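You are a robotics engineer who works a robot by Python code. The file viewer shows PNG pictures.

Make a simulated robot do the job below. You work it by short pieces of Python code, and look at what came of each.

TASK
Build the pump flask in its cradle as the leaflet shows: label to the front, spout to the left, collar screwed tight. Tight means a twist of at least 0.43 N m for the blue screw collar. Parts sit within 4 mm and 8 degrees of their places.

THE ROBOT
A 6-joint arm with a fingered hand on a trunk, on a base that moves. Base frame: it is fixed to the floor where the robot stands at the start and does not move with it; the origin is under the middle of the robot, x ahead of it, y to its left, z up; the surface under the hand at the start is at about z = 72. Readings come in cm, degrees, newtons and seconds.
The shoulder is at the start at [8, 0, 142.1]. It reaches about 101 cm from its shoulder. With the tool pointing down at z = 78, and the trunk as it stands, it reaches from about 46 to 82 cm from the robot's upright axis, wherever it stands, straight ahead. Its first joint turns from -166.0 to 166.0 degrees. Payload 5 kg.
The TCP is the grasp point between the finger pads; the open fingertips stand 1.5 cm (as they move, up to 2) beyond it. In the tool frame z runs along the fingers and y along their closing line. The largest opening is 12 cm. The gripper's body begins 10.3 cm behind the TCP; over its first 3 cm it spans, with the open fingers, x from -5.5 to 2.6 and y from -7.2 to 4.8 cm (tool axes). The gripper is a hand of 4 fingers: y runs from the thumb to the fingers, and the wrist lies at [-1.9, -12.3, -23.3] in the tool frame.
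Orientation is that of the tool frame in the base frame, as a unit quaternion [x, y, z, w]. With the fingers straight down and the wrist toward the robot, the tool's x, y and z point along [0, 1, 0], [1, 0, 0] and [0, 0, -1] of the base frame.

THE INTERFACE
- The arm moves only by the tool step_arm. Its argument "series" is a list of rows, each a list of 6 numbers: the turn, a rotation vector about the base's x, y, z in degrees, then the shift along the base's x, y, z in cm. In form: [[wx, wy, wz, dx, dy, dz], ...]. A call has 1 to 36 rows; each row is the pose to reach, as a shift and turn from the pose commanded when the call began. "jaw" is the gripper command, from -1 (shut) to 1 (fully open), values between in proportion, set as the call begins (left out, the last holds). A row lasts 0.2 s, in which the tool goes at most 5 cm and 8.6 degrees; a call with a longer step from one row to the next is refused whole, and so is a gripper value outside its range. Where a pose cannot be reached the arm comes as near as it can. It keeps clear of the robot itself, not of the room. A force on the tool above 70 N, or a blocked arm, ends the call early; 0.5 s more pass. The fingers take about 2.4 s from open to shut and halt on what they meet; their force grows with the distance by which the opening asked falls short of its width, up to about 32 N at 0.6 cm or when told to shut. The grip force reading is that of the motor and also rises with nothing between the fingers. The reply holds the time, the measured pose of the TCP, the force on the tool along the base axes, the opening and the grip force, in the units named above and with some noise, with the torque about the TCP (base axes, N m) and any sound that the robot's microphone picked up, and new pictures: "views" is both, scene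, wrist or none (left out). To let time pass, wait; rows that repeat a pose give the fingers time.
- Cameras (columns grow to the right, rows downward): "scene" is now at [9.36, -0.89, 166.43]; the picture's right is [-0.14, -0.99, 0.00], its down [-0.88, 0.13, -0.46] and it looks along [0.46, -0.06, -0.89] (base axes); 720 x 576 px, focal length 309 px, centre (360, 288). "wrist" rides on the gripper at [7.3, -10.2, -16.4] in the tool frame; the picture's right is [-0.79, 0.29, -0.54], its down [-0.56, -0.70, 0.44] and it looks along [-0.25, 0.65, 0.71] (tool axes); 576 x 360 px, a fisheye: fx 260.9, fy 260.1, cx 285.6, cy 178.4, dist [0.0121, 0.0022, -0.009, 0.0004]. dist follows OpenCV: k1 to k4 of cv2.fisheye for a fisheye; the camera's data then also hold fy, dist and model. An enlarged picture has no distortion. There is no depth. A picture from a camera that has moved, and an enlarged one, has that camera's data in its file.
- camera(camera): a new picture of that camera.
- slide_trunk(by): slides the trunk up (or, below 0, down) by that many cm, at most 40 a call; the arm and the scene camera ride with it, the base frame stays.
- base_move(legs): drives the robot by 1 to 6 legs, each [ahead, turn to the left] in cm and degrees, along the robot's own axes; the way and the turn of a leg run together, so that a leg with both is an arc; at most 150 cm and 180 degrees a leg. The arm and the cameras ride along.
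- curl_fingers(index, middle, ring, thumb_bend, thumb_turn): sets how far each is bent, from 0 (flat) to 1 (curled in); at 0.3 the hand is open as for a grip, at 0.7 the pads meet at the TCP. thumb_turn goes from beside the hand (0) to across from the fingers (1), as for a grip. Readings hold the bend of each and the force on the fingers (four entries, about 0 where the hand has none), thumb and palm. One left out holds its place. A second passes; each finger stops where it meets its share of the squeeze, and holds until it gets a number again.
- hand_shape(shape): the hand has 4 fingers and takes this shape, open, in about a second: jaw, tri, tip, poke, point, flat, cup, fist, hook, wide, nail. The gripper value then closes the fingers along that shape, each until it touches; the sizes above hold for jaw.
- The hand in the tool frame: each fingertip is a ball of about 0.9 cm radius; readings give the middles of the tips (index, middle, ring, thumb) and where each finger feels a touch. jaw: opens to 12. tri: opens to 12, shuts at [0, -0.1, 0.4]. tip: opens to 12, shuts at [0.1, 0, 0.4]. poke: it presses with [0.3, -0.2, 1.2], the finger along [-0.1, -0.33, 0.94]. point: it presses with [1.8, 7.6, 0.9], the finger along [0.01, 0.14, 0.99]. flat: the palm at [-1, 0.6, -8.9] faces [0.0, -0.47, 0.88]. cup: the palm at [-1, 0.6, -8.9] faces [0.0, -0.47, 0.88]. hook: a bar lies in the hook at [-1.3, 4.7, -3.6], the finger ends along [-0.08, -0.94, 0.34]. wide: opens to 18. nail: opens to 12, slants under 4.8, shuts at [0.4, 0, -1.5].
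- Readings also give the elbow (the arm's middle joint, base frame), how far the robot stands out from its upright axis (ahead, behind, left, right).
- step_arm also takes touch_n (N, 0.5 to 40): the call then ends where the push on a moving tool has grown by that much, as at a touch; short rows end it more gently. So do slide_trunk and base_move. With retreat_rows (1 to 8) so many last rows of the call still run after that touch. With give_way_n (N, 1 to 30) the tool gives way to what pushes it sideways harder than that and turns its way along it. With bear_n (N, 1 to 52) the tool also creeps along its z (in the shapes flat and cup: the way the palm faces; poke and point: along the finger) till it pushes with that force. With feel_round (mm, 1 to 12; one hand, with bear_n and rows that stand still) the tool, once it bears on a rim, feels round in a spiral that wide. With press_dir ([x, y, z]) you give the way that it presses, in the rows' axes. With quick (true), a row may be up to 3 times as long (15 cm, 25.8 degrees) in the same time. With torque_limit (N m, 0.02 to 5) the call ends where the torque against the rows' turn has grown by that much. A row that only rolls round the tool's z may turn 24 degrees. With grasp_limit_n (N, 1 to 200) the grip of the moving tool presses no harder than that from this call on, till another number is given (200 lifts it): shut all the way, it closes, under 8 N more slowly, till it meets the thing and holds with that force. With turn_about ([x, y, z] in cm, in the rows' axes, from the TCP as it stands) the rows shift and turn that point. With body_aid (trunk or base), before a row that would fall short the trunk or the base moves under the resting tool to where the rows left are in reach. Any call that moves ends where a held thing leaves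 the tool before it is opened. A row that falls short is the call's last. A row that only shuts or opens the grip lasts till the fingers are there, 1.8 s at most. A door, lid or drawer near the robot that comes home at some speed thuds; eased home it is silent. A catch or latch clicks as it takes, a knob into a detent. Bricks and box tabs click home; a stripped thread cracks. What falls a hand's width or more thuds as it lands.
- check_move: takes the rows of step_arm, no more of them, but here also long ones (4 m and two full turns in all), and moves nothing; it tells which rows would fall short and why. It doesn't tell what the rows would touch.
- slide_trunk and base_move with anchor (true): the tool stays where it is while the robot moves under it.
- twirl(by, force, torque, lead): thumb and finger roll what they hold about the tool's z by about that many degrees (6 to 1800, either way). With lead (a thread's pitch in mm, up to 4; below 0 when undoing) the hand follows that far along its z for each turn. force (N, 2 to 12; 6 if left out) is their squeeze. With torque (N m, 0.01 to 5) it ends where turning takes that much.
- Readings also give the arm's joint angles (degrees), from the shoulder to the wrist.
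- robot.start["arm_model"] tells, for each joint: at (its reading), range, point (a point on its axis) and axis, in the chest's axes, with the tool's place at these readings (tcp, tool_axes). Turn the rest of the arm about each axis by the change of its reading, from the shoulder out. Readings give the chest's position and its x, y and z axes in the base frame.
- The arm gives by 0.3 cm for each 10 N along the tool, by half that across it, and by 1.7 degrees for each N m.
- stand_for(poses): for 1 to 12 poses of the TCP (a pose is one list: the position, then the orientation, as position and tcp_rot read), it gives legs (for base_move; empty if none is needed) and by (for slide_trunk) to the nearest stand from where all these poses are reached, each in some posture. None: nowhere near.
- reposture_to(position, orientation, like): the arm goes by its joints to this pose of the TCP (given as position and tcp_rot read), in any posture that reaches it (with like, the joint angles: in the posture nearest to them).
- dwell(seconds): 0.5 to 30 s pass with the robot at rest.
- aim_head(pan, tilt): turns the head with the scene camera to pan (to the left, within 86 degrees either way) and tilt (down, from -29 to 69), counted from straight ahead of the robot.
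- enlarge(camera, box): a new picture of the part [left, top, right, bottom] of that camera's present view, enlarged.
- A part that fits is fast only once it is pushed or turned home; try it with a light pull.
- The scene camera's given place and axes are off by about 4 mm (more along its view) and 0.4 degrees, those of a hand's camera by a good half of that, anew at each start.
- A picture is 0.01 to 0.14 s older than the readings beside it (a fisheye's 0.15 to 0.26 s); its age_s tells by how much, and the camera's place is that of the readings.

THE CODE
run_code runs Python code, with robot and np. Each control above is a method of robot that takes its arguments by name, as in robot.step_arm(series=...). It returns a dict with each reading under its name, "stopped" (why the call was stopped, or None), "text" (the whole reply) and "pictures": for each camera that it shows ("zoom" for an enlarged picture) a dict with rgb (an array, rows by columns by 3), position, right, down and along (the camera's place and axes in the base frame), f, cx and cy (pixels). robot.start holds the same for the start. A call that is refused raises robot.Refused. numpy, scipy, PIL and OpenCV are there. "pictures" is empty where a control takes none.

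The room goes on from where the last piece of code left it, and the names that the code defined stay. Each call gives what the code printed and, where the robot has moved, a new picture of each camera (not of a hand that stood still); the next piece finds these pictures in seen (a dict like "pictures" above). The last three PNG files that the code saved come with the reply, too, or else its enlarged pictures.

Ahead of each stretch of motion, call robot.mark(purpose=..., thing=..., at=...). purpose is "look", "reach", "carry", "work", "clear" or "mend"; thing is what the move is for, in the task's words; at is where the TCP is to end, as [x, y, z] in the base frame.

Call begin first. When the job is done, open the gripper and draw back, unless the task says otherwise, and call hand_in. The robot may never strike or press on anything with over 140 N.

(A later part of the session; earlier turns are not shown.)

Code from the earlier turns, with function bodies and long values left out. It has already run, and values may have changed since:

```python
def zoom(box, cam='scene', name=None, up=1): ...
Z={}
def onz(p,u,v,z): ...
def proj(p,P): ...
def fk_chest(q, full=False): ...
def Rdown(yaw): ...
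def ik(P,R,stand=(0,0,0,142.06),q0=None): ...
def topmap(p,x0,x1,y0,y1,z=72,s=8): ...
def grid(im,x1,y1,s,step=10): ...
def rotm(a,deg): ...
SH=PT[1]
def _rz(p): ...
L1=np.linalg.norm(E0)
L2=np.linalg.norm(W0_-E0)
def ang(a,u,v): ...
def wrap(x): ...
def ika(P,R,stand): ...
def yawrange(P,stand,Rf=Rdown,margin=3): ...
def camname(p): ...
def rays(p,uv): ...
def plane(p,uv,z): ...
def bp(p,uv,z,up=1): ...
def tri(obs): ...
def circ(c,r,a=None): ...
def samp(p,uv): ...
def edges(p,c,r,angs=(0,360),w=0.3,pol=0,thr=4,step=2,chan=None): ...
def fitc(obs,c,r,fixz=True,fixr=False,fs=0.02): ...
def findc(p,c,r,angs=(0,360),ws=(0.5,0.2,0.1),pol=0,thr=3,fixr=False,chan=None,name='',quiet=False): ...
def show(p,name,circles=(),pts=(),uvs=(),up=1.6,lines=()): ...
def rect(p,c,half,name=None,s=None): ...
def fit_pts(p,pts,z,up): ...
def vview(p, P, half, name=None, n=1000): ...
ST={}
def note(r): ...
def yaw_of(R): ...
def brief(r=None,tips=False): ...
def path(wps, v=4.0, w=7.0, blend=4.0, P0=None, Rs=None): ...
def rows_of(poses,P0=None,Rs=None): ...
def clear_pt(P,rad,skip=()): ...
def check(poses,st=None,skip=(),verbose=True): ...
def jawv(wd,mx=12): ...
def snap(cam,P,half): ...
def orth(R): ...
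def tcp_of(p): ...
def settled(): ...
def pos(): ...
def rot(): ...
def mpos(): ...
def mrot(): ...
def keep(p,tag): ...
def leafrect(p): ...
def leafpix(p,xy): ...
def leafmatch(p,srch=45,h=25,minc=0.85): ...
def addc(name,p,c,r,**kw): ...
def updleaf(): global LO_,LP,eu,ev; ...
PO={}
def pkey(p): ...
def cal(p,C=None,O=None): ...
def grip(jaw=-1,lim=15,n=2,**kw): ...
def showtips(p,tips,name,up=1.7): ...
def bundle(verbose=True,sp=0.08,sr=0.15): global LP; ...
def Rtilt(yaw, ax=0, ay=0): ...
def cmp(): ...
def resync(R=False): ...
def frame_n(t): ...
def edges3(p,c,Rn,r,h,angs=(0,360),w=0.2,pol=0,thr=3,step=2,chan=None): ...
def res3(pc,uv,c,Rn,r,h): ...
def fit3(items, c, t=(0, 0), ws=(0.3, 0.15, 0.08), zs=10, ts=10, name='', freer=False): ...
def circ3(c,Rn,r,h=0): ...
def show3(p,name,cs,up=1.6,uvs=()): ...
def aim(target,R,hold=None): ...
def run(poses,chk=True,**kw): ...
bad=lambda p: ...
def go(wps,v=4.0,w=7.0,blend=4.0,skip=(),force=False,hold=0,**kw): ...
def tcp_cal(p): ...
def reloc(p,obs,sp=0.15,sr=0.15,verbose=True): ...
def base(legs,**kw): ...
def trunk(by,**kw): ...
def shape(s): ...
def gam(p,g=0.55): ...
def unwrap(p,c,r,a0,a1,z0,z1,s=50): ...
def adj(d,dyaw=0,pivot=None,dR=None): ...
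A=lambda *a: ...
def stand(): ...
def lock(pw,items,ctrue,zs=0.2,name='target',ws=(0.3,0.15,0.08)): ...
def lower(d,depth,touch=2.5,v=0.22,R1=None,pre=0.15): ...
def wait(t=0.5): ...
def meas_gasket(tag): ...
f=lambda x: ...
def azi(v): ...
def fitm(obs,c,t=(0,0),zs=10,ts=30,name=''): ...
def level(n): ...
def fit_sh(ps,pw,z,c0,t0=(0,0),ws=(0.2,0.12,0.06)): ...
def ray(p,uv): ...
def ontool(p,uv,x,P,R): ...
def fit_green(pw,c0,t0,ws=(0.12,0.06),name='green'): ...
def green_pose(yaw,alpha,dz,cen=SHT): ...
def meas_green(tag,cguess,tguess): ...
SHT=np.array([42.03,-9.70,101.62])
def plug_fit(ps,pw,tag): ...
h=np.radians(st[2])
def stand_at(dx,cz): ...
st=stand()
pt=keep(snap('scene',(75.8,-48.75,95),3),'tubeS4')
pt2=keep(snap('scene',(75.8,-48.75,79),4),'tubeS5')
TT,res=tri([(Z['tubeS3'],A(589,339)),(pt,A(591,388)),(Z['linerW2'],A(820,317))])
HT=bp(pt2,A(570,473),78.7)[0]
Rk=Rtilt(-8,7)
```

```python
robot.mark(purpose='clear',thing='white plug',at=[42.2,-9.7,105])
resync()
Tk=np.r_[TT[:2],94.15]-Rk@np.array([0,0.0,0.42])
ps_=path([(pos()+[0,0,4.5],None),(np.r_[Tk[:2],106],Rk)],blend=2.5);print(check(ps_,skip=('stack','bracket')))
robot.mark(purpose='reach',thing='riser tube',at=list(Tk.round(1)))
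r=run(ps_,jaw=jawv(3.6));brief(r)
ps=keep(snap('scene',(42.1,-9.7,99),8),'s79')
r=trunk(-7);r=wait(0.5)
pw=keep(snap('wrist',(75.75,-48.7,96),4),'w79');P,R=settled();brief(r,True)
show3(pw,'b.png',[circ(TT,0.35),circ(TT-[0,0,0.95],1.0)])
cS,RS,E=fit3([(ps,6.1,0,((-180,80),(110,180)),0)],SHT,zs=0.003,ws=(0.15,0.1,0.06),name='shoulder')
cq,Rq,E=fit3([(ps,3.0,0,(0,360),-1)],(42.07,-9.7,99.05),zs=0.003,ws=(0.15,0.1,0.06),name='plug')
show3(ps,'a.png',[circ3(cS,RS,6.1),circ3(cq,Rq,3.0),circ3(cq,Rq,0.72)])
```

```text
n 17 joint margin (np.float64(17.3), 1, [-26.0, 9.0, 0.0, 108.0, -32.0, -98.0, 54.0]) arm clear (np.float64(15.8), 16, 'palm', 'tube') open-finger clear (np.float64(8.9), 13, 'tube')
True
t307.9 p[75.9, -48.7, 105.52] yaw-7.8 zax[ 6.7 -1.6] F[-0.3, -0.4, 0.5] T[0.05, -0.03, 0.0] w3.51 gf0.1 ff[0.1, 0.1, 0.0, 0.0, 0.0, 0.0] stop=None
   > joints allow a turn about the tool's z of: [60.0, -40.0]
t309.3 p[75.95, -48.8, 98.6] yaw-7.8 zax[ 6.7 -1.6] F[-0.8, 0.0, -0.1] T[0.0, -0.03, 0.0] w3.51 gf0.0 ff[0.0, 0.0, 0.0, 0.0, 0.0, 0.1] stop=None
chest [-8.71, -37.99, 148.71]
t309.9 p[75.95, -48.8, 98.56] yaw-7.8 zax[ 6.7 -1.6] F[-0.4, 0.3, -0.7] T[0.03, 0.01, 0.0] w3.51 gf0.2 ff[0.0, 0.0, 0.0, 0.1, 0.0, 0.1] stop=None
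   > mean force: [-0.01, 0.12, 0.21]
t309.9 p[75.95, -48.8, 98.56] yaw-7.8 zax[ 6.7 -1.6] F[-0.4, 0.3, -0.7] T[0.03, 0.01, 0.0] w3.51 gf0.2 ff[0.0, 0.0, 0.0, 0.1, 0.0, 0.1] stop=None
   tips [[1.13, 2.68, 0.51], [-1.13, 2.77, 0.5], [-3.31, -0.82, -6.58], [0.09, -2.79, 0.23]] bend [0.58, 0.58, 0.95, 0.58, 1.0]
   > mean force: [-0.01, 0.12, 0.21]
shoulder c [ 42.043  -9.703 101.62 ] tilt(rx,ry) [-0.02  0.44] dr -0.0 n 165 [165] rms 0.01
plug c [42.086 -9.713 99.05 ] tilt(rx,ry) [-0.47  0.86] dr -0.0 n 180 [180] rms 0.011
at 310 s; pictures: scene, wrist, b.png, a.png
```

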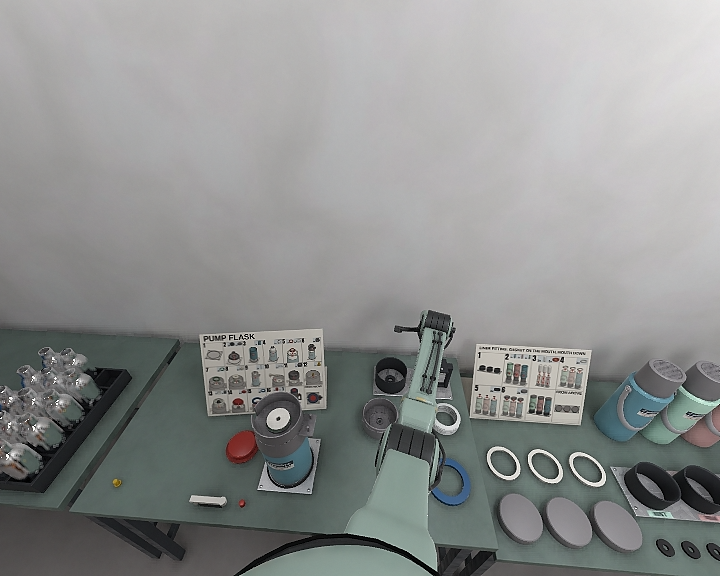

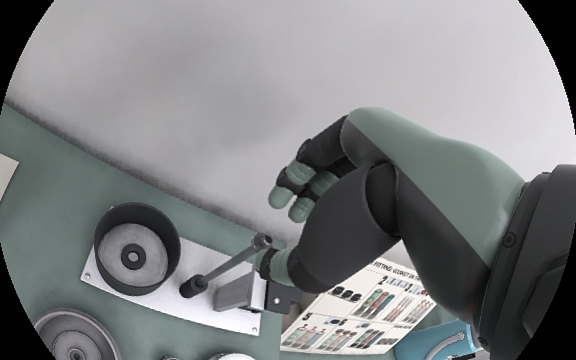

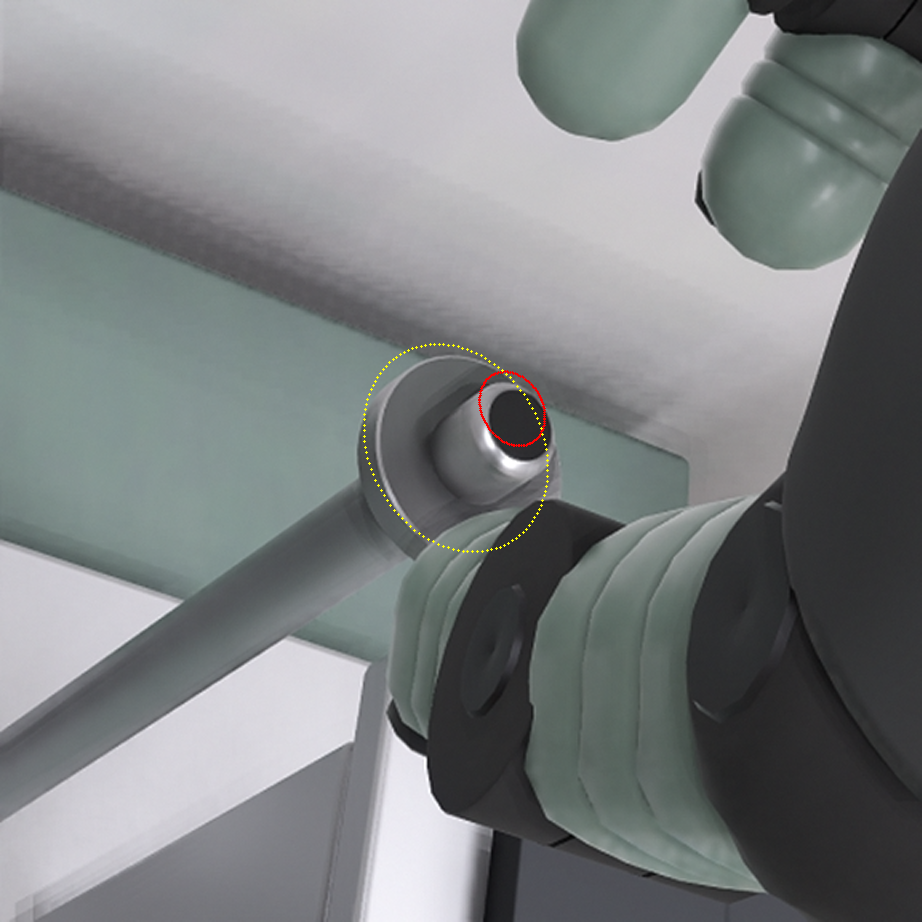

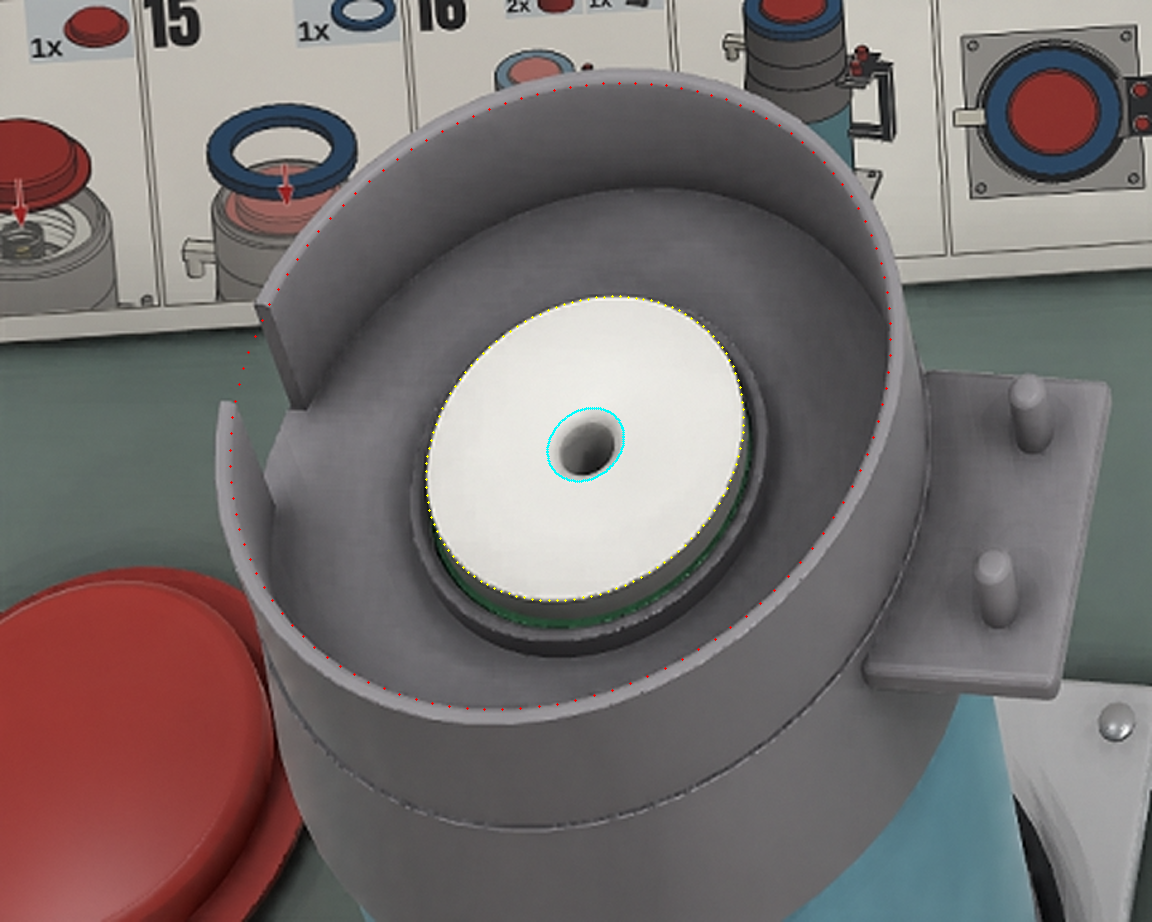

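```python
tt=bp(pw,A(519,425),96.57)[0];print(tt,R.T@(tt-P))
resync()
T=np.r_[tt[:2],94.1]-rot()@np.array([0,0.3,0.42])
r=go([(T+[0,0,2.5],None),(T,None)],v=0.9,blend=0.5,hold=2,skip=('tube','handle'))
pw=keep(snap('wrist',(75.75,-48.7,94.5),4),'w80');P,R=settled()
show3(pw,'b.png',[circ(tt,0.35),circ(tt-[0,0,0.95],1.0),circ(np.r_[tt[:2],94.1],0.45),[P+R@np.array(t) for t in ST['fingertips']]]);print(R.T@(np.r_[tt[:2],94.1]-P))
```

```text
[ 75.6305895  -48.79781617  96.57      ] [ 0.10967285 -0.21995636  1.96752454]
n 7 joint margin (np.float64(50.7), 6, [27.0, 39.0, 0.0, 53.0, 3.0, -47.0, -5.0]) arm clear (np.float64(21.8), 6, 'palm', 'liner') open-finger clear (np.float64(14.1), 6, 'liner')
t311.7 p[75.68, -48.55, 94.38] yaw-7.8 zax[ 6.6 -1.5] F[0.3, 0.1, 0.1] T[0.01, -0.02, 0.0] w3.51 gf0.1 ff[0.1, 0.0, 0.0, 0.1, 0.0, 0.1] stop=None
   > mean force: [0.43, 0.52, -0.31]
   > joints allow a turn about the tool's z of: [60.0, -40.0]
[-0.19223052  0.08775119  0.30915827]
at 312 s; pictures: scene, wrist, b.png
```

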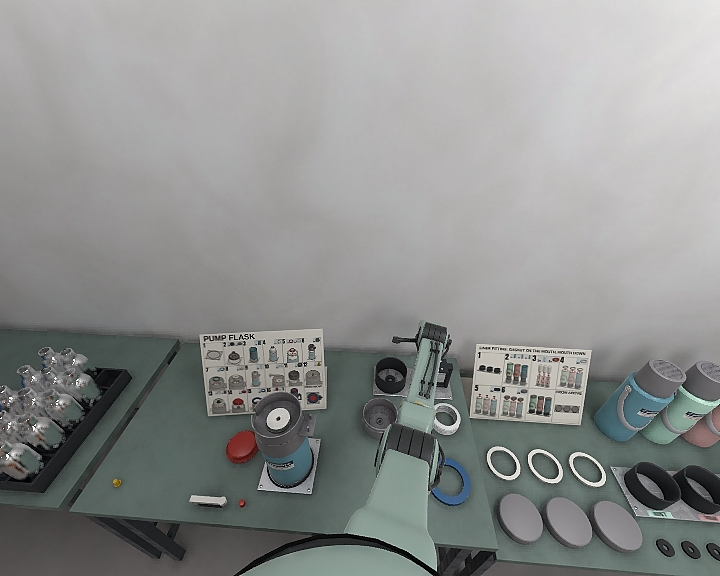

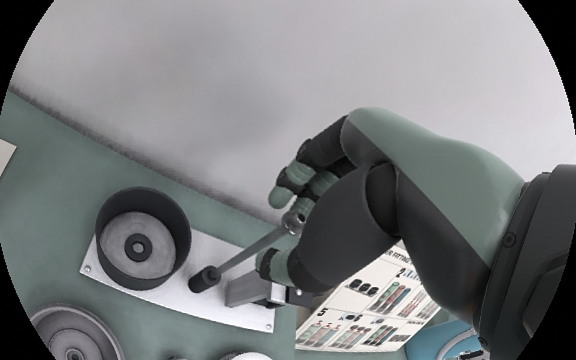

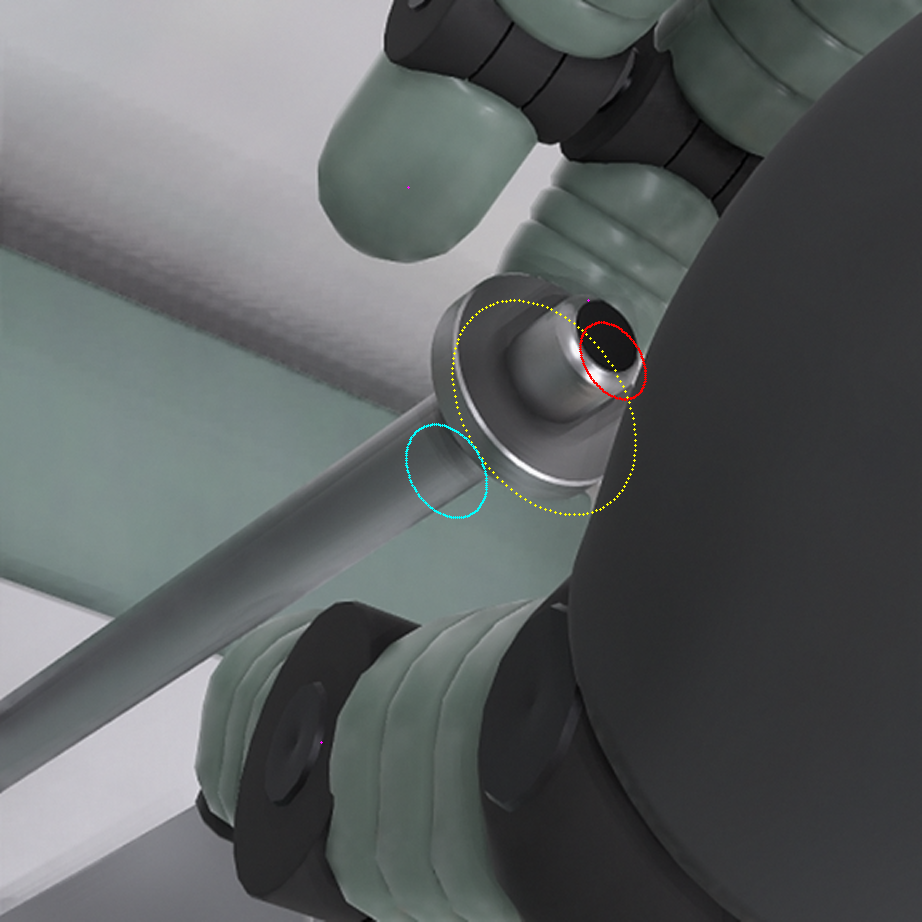

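```python
tt2=bp(pw,A(607,336),96.57)[0];print(R.T@(np.r_[tt2[:2],94.1]-P))
r=grip(-1,6,n=3)
pw=keep(snap('wrist',(75.75,-48.7,94.5),4),'w81');P,R=settled()
show3(pw,'b.png',[[P+R@np.array(t) for t in ST['fingertips']]])
```

```text
[-0.07445965  0.28113067  0.33095324]
t314.0 p[75.67, -48.56, 94.38] yaw-7.8 zax[ 6.6 -1.5] F[-0.4, -0.4, -0.6] T[-0.01, 0.02, -0.03] w0.0 gf6.5 ff[4.0, 2.1, 0.0, 0.1, 4.1, 0.0] stop=None
   tips [[1.08, 0.89, 0.52], [-1.09, 0.33, 0.42], [-3.29, -0.8, -7.19], [-0.07, -0.92, 0.33]] bend [0.7, 0.71, 0.99, 0.69, 1.0]
   > mean force: [0.01, -0.11, 0.06]
   > touch: [[0.79, 1.21, -1.14], [-0.38, 0.29, 0.32], -, [-0.04, -0.09, 0.4]]
   > joints allow a turn about the tool's z of: [60.0, -40.0]
at 314 s; pictures: scene, wrist, b.png
```

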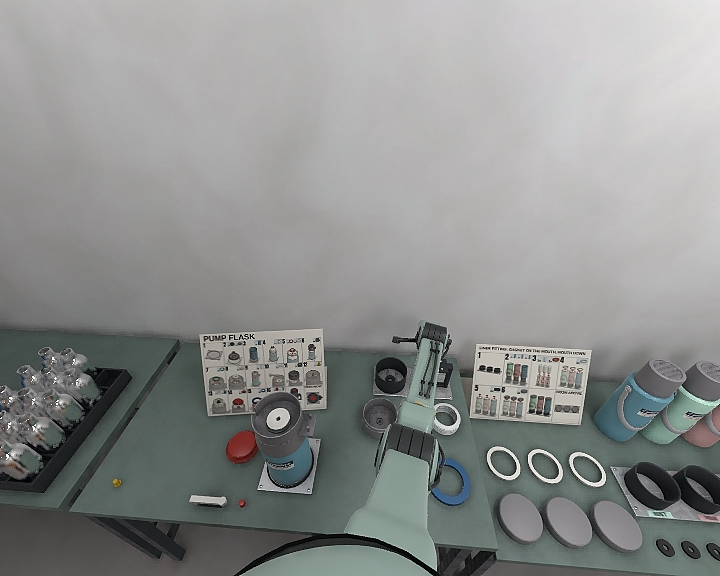

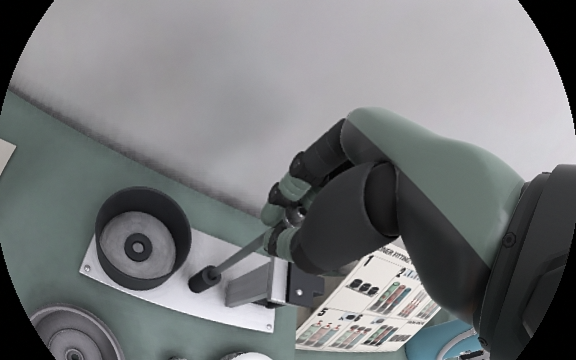

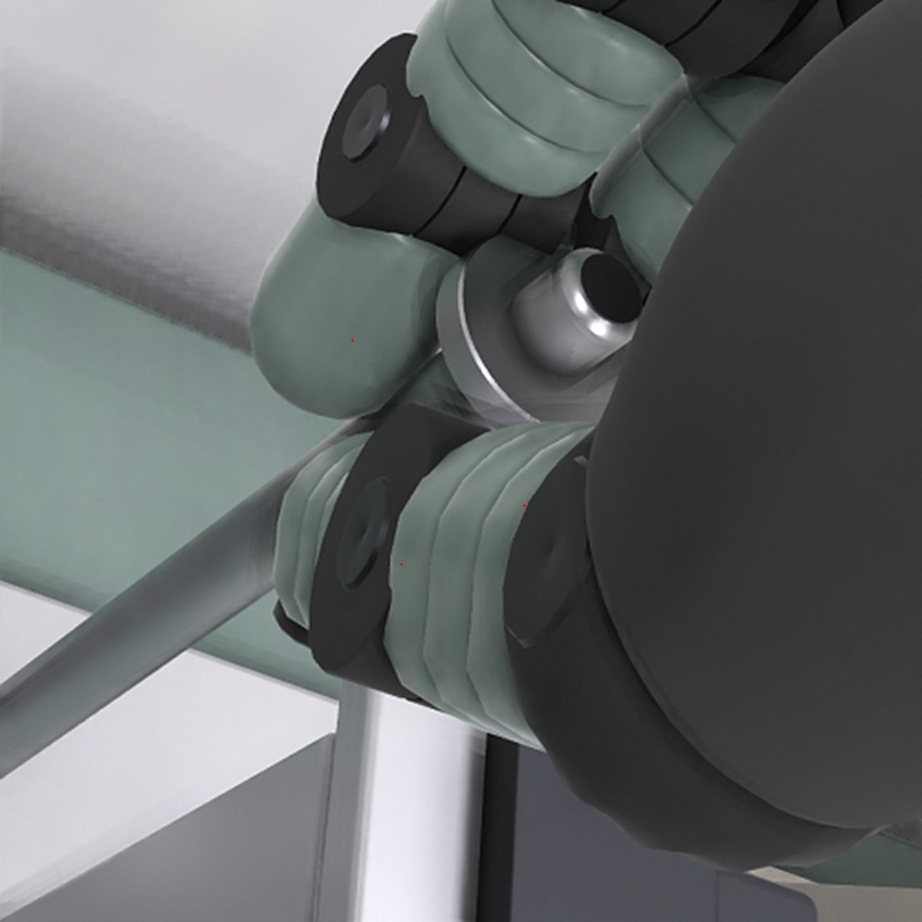

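```python
PO.clear()
for k,top,fl,wd,bot in [('tubeS3',(589,339),(574,408),(479,670),(565,484)),('tubeS4',(591,388),(582,429),(510,655),(578,499))]:
    p=Z[k];o,dd=ray(p,A(*top));t=(np.array(TT)-o)@dd;X=o+t*dd
    def zat(uv,r=0):
        o,dd=ray(p,A(*uv));hd=np.linalg.norm(X[:2]-o[:2])-r;return o[2]+dd[2]*hd/np.linalg.norm(dd[:2])
    print(k,X.round(2),'flange top',round(zat(fl),2),'dia',round((wd[1]-wd[0])/1.6/p['f']*t,2),'flange bottom',round(zat(bot,0.99),2))
for k,uv in [('w79',(519,425)),('w80',(607,336)),('w81',(612,288))]:
    Pq,Rq=tcp_of(Z[k]);print(k,Pq.round(2),[ontool(Z[k],A(*uv),x,Pq,Rq) for x in (-0.1,0,0.1,0.2)])
print(tri([(Z['w79'],A(519,425)),(Z['w80'],A(607,336)),(Z['tubeS3'],A(589,339)),(Z['tubeS4'],A(591,388))]))
```

```text
tubeS3 [ 75.81 -48.69  96.65] flange top 95.75 dia 2.13 flange bottom 95.41
tubeS4 [ 75.76 -48.69  96.57] flange top 95.69 dia 2.1 flange bottom 95.4
w79 [ 75.6  -48.88  98.55] [array([-0.1 ,  0.07,  2.51]), array([ 0.  , -0.07,  2.25]), array([ 0.1 , -0.21,  1.99]), array([ 0.2 , -0.34,  1.74])]
w80 [ 75.54 -48.59  94.4 ] [array([-0.1 ,  0.58, -2.11]), array([-0.  ,  0.43, -2.31]), array([ 0.1 ,  0.29, -2.5 ]), array([ 0.2 ,  0.14, -2.69])]
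w81 [ 75.52 -48.6   94.4 ] [array([-0.1 ,  1.24, -1.89]), array([ 0.  ,  1.09, -2.09]), array([ 0.1 ,  0.94, -2.29]), array([ 0.2 ,  0.78, -2.49])]
(array([ 75.59818191, -48.6490173 ,  96.76354102]), [0.099, 0.107, 0.016, 0.016])
at 314 s; pictures: none, as the robot has not moved
```

```python
robot.mark(purpose='mend',thing='riser tube',at=[75.5,-48.7,96.0])
resync();P0=pos();R0_=rot()
R1=rotm(R0_[:,0],-1.3)@R0_
if (R1[:,1])[2]>R0_[2,1]: R1=rotm(R0_[:,0],1.3)@R0_
T=np.array([P0[0]+0.12,P0[1]-0.08,96.0])
ps_=[(P0,R0_)]*2+path([(T,R1)],v=0.5,w=1)
r=run(ps_+[ps_[-1]]*3,jaw=jawv(3.0),chk=False);brief(r,True)
pw=keep(snap('wrist',(75.6,-48.7,95.6),3.5),'w82');P,R=settled();print(P,np.degrees(np.arcsin(R[2,1])))
cf,Rf_,E=fit3([(pw,1.02,0,(20,190),0)],(75.65,-48.7,95.78),zs=0.005,ts=0.05,ws=(0.2,0.1,0.05),name='flange');print(R.T@(cf-[0,0,0.17]-P))
show3(pw,'b.png',[circ(cf,1.02),circ(cf+[0,0,0.9],0.35),[P+R@np.array(t) for t in ST['fingertips']]])
```

```text
t317.6 p[75.67, -48.79, 95.98] yaw-7.9 zax[ 5.8 -1.3] F[0.2, -0.1, 0.4] T[-0.01, -0.02, 0.02] w2.92 gf0.2 ff[0.1, 0.0, 0.1, 0.0, 0.0, 0.0] stop=None
   tips [[1.23, 2.42, 0.46], [-1.03, 2.41, 0.57], [-3.3, -0.84, -6.59], [-0.04, -2.47, 0.44]] bend [0.6, 0.6, 0.95, 0.6, 1.0]
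   > mean force: [-0.1, 0.15, 0.21]
   > joints allow a turn about the tool's z of: [60.0, -40.0]
[ 75.56620536 -48.80748105  95.96145018] 5.797354282536268
flange c [ 75.73  -48.813  95.78 ] tilt(rx,ry) [-0.  0.] dr -0.0 n 85 [85] rms 0.016
[0.02013391 0.12640702 0.36601613]
at 318 s; pictures: scene, wrist, b.png
```

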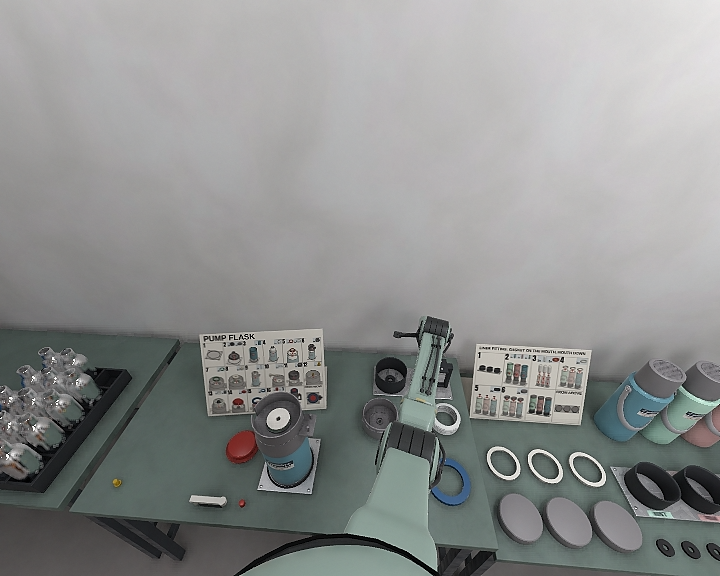

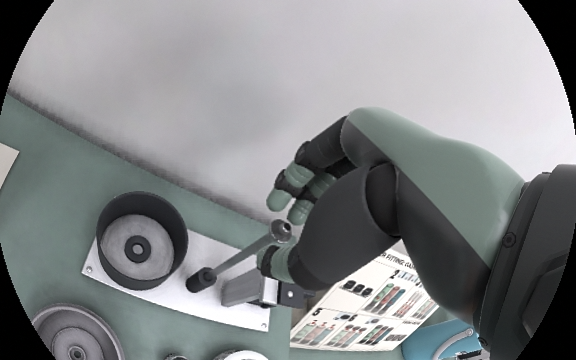

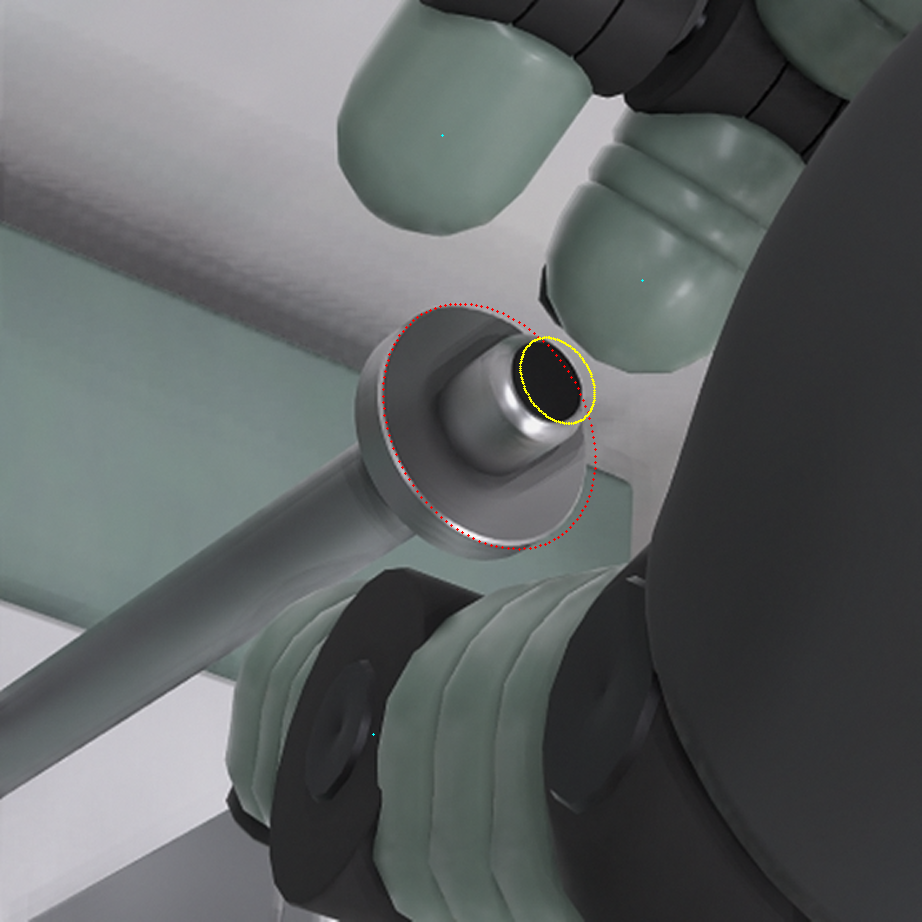

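```python
r=grip(-1,6,n=3)
pw=keep(snap('wrist',(75.6,-48.7,95.6),3.5),'w83');P,R=settled()
show3(pw,'b.png',[[P+R@np.array(t) for t in ST['fingertips']]])
```

```text
t319.5 p[75.67, -48.79, 95.96] yaw-7.9 zax[ 5.8 -1.1] F[0.6, -0.4, -0.3] T[-0.01, 0.01, -0.04] w1.1 gf6.0 ff[3.5, 3.2, 0.0, 0.0, 5.8, 0.1] stop=None
   tips [[1.07, 1.43, 0.51], [-1.18, 1.38, 0.48], [-3.27, -0.66, -7.5], [-0.06, -1.64, 0.31]] bend [0.66, 0.66, 1.0, 0.66, 1.0]
   > mean force: [0.03, -0.04, 0.05]
   > touch: [[0.72, 0.93, 0.35], [-0.75, 0.92, 0.45], -, [-0.01, -0.76, 0.28]]
   > joints allow a turn about the tool's z of: [60.0, -40.0]
at 320 s; pictures: scene, wrist, b.png
```

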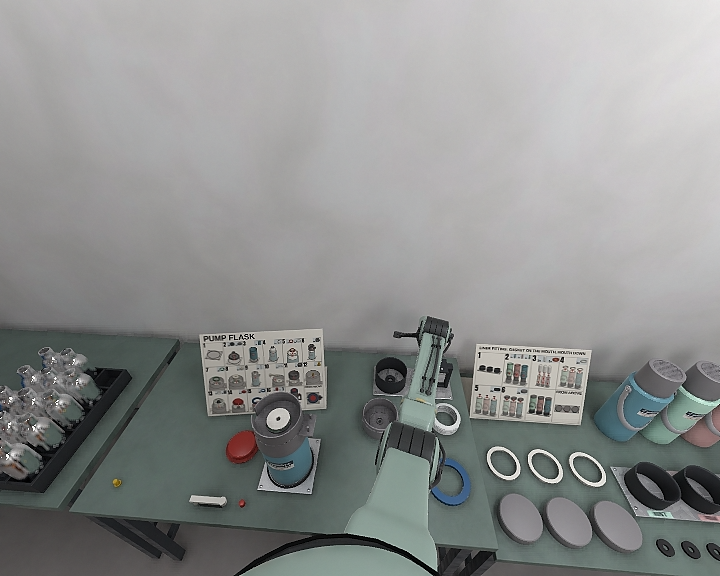

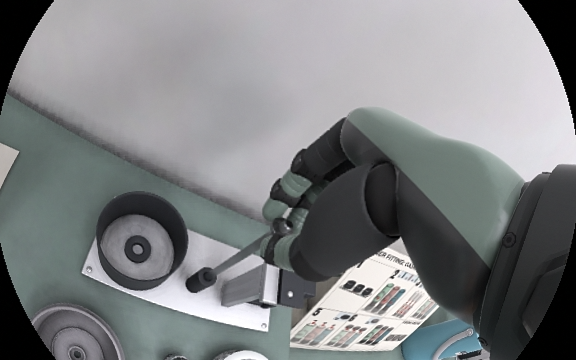

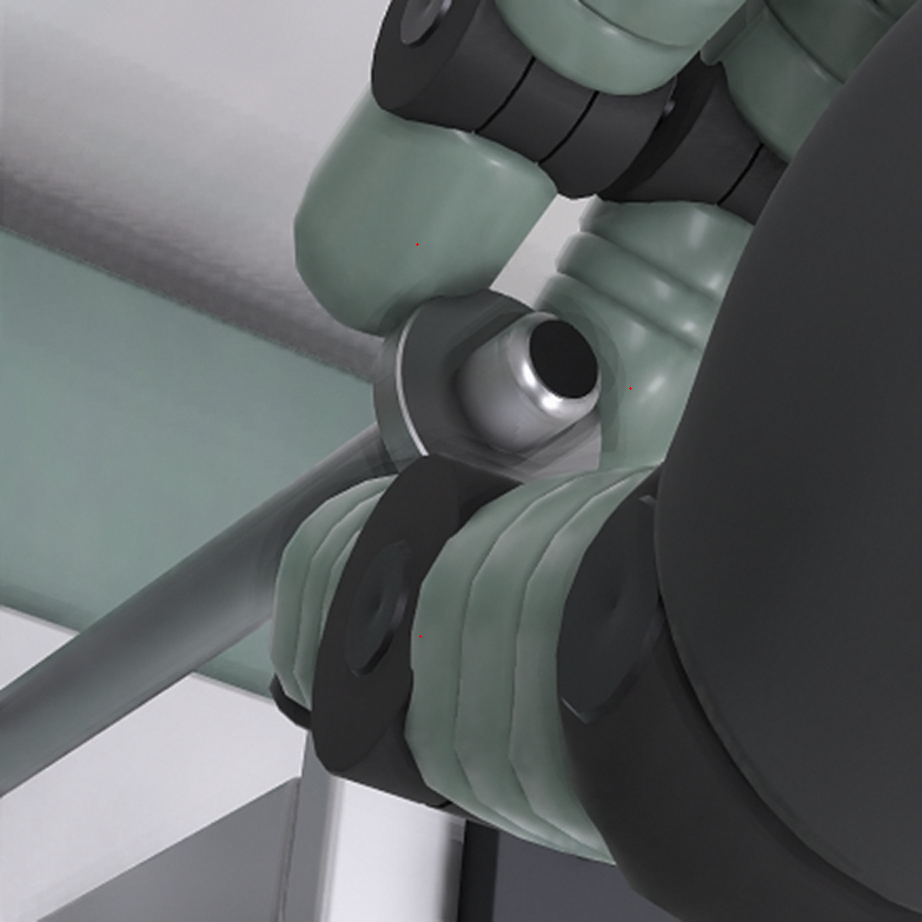

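```python
robot.mark(purpose='carry',thing='riser tube',at=[42.0,-9.7,100.6])
r=trunk(7.1)
ps_=path([(pos()+[0,0,2.0],None)],v=1.0)
r=run(ps_+[ps_[-1]]*3);brief(r,True)
P,R=settled();F0=P+R@np.array([-0.05,0.25,0.37])
pw=keep(snap('wrist',F0-[0,0,22.5],5),'w84');ps=keep(snap('scene',F0-[0,0,20],7),'s84')
show3(pw,'b.png',[[F0-[0,0,z] for z in np.arange(15,24,1.0)]]);show3(ps,'a.png',[[F0-[0,0,z] for z in np.arange(15,24,1.0)]])
```

```text
t320.9 p[75.69, -48.68, 102.99] yaw-7.8 zax[ 5.3 -1.3] F[0.2, 0.0, -0.8] T[-0.02, 0.01, 0.04] w1.1 gf6.3 ff[3.5, 3.3, 0.0, 0.1, 5.4, 0.0] stop=None
   > touch: [[0.62, 0.87, 0.41], [-0.69, 0.91, 0.41], -, [0.02, -0.82, 0.27]]
chest [-8.7, -37.88, 155.95]
t322.3 p[75.8, -48.66, 105.1] yaw-7.8 zax[ 5.3 -1.3] F[-1.0, -0.2, -0.2] T[0.01, 0.0, -0.04] w1.1 gf6.1 ff[3.5, 3.3, 0.0, 0.0, 5.5, 0.0] stop=None
   tips [[1.07, 1.43, 0.51], [-1.18, 1.38, 0.48], [-3.3, -0.5, -7.79], [-0.06, -1.64, 0.31]] bend [0.66, 0.66, 1.0, 0.66, 1.0]
   > mean force: [-0.05, 0.08, -0.04]
   > touch: [[0.53, 0.86, 0.36], [-0.72, 0.87, 0.36], -, [0.01, -0.79, 0.22]]
   > joints allow a turn about the tool's z of: [60.0, -40.0]
at 322 s; pictures: scene, wrist, b.png, a.png
```

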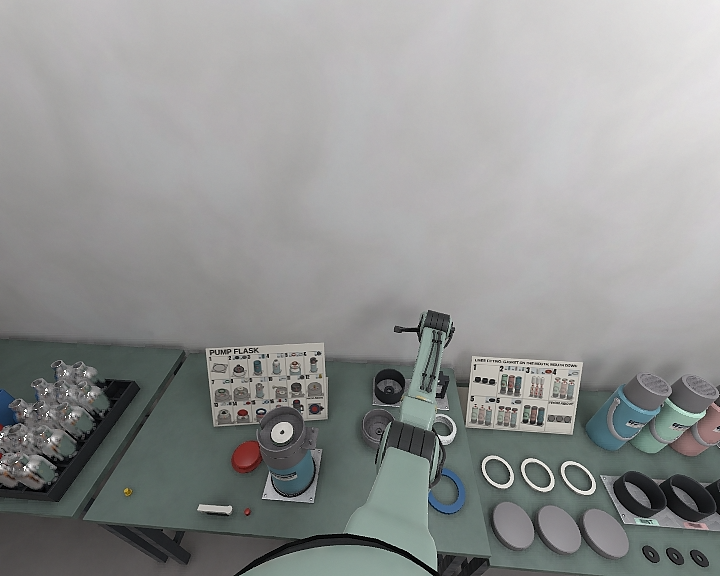

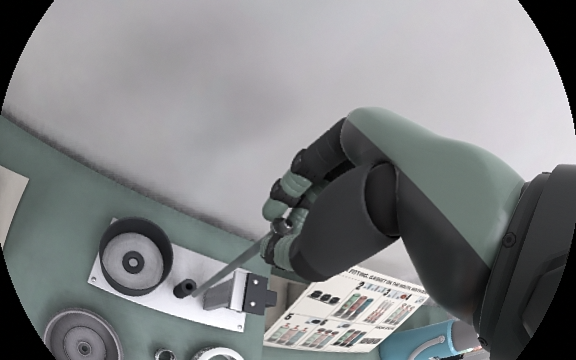

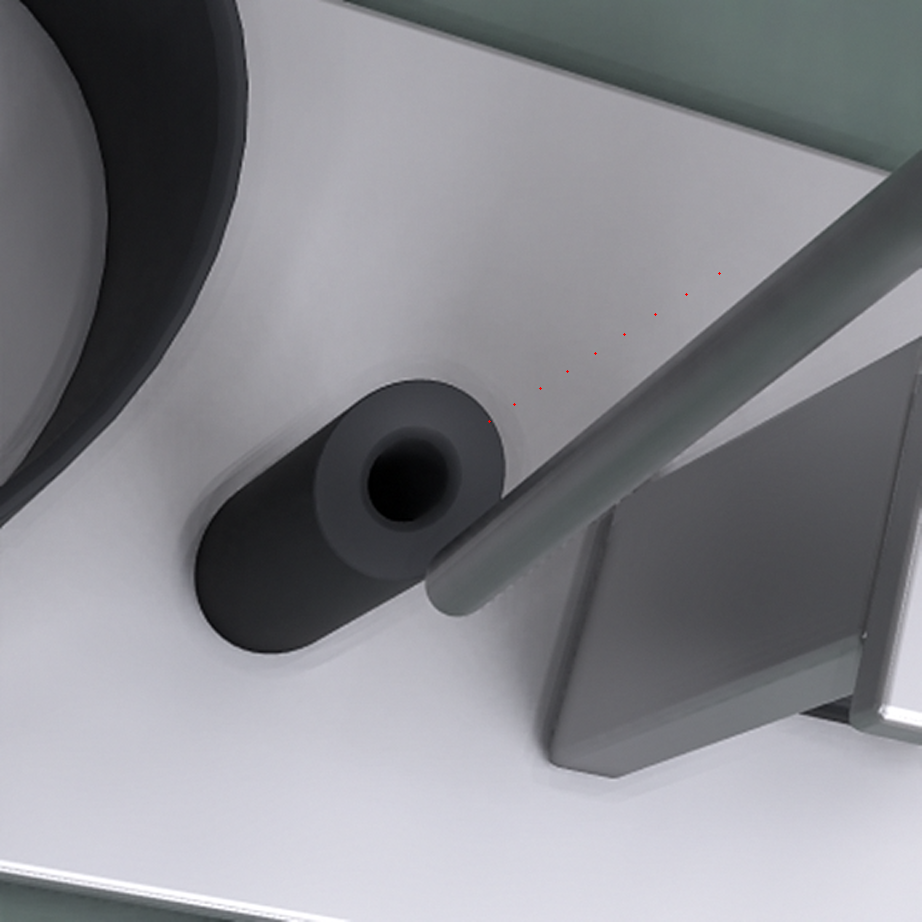

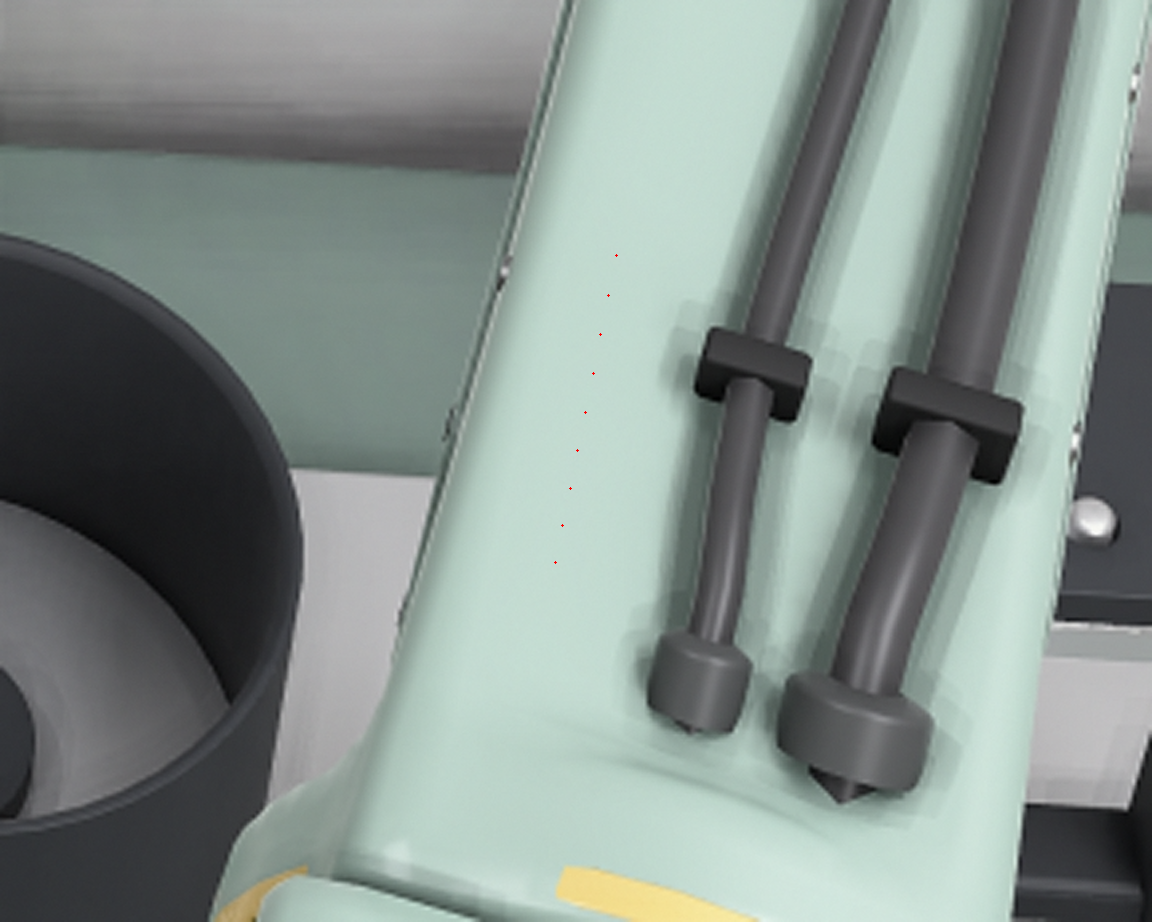

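```python
def segd(a0,a1,b0,b1):
    return min(np.linalg.norm((a0+(a1-a0)*s)[None]-(b0+(b1-b0)*np.linspace(0,1,30)[:,None]),axis=1).min() for s in np.linspace(0,1,60))
def occl(Pt,Rt,X,st=None,cam=None):
    st=st or stand();k=ika(Pt,Rt,st)
    if k is None: return None
    cam=np.array([2.85,-36.03,st[3]+27.68]) if cam is None else cam
    sh=rotm([0,0,1],st[2])@SH+np.array([st[0],st[1],st[3]])
    return [round(segd(cam,np.array(X,float),a,b),1) for a,b in [(sh,k['elbow']),(k['elbow'],k['wrist']),(k['wrist'],Pt+Rt@np.array([-1.5,-1,-10]))]],round(k['margin'],1)
o,dd=ray(pw,A(459,584))
for L in (22.2,22.7,23.2,23.7):
    b=dd@(o-F0);t=-b+np.sqrt(b*b-((o-F0)@(o-F0)-L*L));B=o+t*dd;print(L,'dist',round(t,2),'tool',(R.T@(B-P)).round(2),'world off',(B-F0).round(2),'dia',round(66/1.6/pw['f']*t,3))
print('ref',occl(np.array([42.35,-9.64,102.36]),Rdown(-22),(42,-9.7,99)))
for yaw in (-30,-20,-10,0,10,50,60,70,80):
    Rt=Rtilt(yaw,5.5);Pt=np.array([42.08,-9.71,100.2])-Rt@np.array([-0.3,-0.5,23.5]);Pt=np.array([42.08,-9.71,100.2])-Rt@(R.T@(B-P))*23.2/23.7
    print(yaw,Pt.round(1),occl(Pt,Rt,(42.08,-9.71,99.5)))
```

```text
22.2 dist 39.64 tool [-0.24 -3.89 22.18] world off [ -2.14  -0.15 -22.1 ] dia 0.984
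22.7 dist 40.18 tool [-0.34 -3.81 22.7 ] world off [ -2.02  -0.28 -22.61] dia 0.997
23.2 dist 40.72 tool [-0.44 -3.72 23.22] world off [ -1.91  -0.4  -23.12] dia 1.01
23.7 dist 41.25 tool [-0.54 -3.64 23.74] world off [ -1.79  -0.52 -23.63] dia 1.024
ref ([np.float64(16.3), np.float64(8.0), np.float64(5.2)], np.float64(21.1))
-30 [ 43.5  -9.9 123.7] ([np.float64(16.4), np.float64(8.7), np.float64(15.7)], np.float64(-4.3))
-20 [ 43.5  -9.7 123.7] ([np.float64(16.4), np.float64(7.9), np.float64(15.6)], np.float64(-0.9))
-10 [ 43.5  -9.4 123.7] ([np.float64(16.4), np.float64(6.8), np.float64(15.1)], np.float64(2.2))
0 [ 43.4  -9.2 123.7] ([np.float64(16.4), np.float64(5.3), np.float64(13.9)], np.float64(4.7))
10 [ 43.3  -9.  123.7] ([np.float64(16.4), np.float64(3.7), np.float64(12.3)], np.float64(6.6))
50 [ 42.5  -8.4 123.7] ([np.float64(16.4), np.float64(3.5), np.float64(13.0)], np.float64(7.2))
60 [ 42.3  -8.3 123.7] ([np.float64(16.4), np.float64(4.9), np.float64(14.7)], np.float64(5.7))
70 [ 42.   -8.3 123.7] ([np.float64(16.4), np.float64(6.1), np.float64(16.2)], np.float64(3.5))
80 [ 41.8  -8.3 123.7] ([np.float64(16.2), np.float64(7.0), np.float64(16.9)], np.float64(0.8))
at 322 s; pictures: none, as the robot has not moved
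```

```python
L=23.2;b=dd@(o-F0);t=-b+np.sqrt(b*b-((o-F0)@(o-F0)-L*L));B=o+t*dd
HB=R.T@(B-P);HF=R.T@(F0-P);U=(HF-HB)/L
def tubeR(yaw): R0_=Rdown(yaw);return level(R0_@U)@R0_
for yaw in (-25,-20,-15,-10,-5):
    Rt=tubeR(yaw)
    print(yaw,[occl(np.array([42.08,-9.71,z])-Rt@HB,Rt,(42.08,-9.71,99.5)) for z in (102.6,100.2,90,78)])
Rt=tubeR(-12)
wps=[(np.array([70,-42,92])-Rt@HB,tubeR(-10)),(np.array([52,-19,103.5])-Rt@HB,Rt),(np.array([42.08,-9.71,103.0])-Rt@HB,Rt),(np.array([42.08,-9.71,100.3])-Rt@HB,Rt)]
ps_=path(wps,v=3,w=4,blend=1.5);print(check(ps_,skip=('tube',)))
bb=np.array([p_+R_@HB for p_,R_ in ps_]);print(np.c_[bb.round(1),np.linalg.norm(bb[:,:2]-[42.05,-9.7],axis=1).round(1)])
print(robot.check_move(series=rows_of(ps_))['text'])
```

```text
-25 [([np.float64(16.4), np.float64(10.3), np.float64(15.3)], np.float64(-2.6)), ([np.float64(16.4), np.float64(10.3), np.float64(14.1)], np.float64(-0.2)), ([np.float64(16.4), np.float64(10.8), np.float64(9.2)], np.float64(11.1)), ([np.float64(16.4), np.float64(11.9), np.float64(3.6)], np.float64(20.8))]
-20 [([np.float64(16.4), np.float64(9.7), np.float64(15.1)], np.float64(-0.9)), ([np.float64(16.4), np.float64(9.8), np.float64(13.9)], np.float64(1.8)), ([np.float64(16.4), np.float64(10.2), np.float64(9.0)], np.float64(13.9)), ([np.float64(16.4), np.float64(11.3), np.float64(3.4)], np.float64(19.1))]
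-15 [([np.float64(16.4), np.float64(9.0), np.float64(14.8)], np.float64(0.6)), ([np.float64(16.4), np.float64(9.1), np.float64(13.6)], np.float64(3.6)), ([np.float64(16.4), np.float64(9.5), np.float64(8.8)], np.float64(16.7)), ([np.float64(16.4), np.float64(10.5), np.float64(3.2)], np.float64(17.4))]
-10 [([np.float64(16.4), np.float64(8.2), np.float64(14.2)], np.float64(2.0)), ([np.float64(16.4), np.float64(8.3), np.float64(13.1)], np.float64(5.3)), ([np.float64(16.4), np.float64(8.7), np.float64(8.5)], np.float64(19.5)), ([np.float64(16.4), np.float64(9.7), np.float64(3.0)], np.float64(15.9))]
-5 [([np.float64(16.4), np.float64(7.3), np.float64(13.5)], np.float64(3.3)), ([np.float64(16.4), np.float64(7.4), np.float64(12.5)], np.float64(6.8)), ([np.float64(16.4), np.float64(7.8), np.float64(8.0)], np.float64(21.1)), ([np.float64(16.4), np.float64(8.6), np.float64(2.8)], np.float64(14.5))]
n 23 joint margin (np.float64(1.5), 20, [-30.0, 21.0, 0.0, 130.0, -41.0, -113.0, 27.0]) arm clear (np.float64(23.7), 16, 'fore', 'stack') open-finger clear (np.float64(19.5), 0, 'handle')
False
[[ 73.6 -48.5  82.6  50. ]
 [ 72.9 -47.2  84.4  48.5]
 [ 72.  -45.7  86.6  46.9]
 [ 71.2 -44.2  88.8  45.2]
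 [ 70.4 -42.7  91.   43.5]
 [ 69.1 -40.9  92.6  41.3]
 [ 67.5 -38.8  93.6  38.6]
 [ 65.8 -36.7  94.7  35.9]
 [ 64.2 -34.5  95.7  33.3]
 [ 62.5 -32.4  96.8  30.6]
 [ 60.9 -30.3  97.8  27.9]
 [ 59.2 -28.2  98.9  25.2]
 [ 57.5 -26.1 100.   22.6]
 [ 55.9 -24.  101.   19.9]
 [ 54.2 -21.9 102.1  17.2]
 [ 52.6 -19.7 103.1  14.5]
 [ 50.6 -17.7 103.4  11.7]
 [ 48.5 -15.8 103.3   8.9]
 [ 46.4 -13.8 103.2   6. ]
 [ 44.3 -11.8 103.1   3.1]
 [ 42.4 -10.  102.8   0.5]
 [ 42.1  -9.7 101.2   0. ]
 [ 42.1  -9.7 100.3   0. ]]
every row is in reach
fingertips at the last pose, as now bent (base frame): [[43.6, -8.7, 123.6], [43.2, -10.9, 123.6], [39.4, -12.5, 131.4], [40.5, -9.2, 123.3]]
at 322 s; pictures: scene, wrist
```

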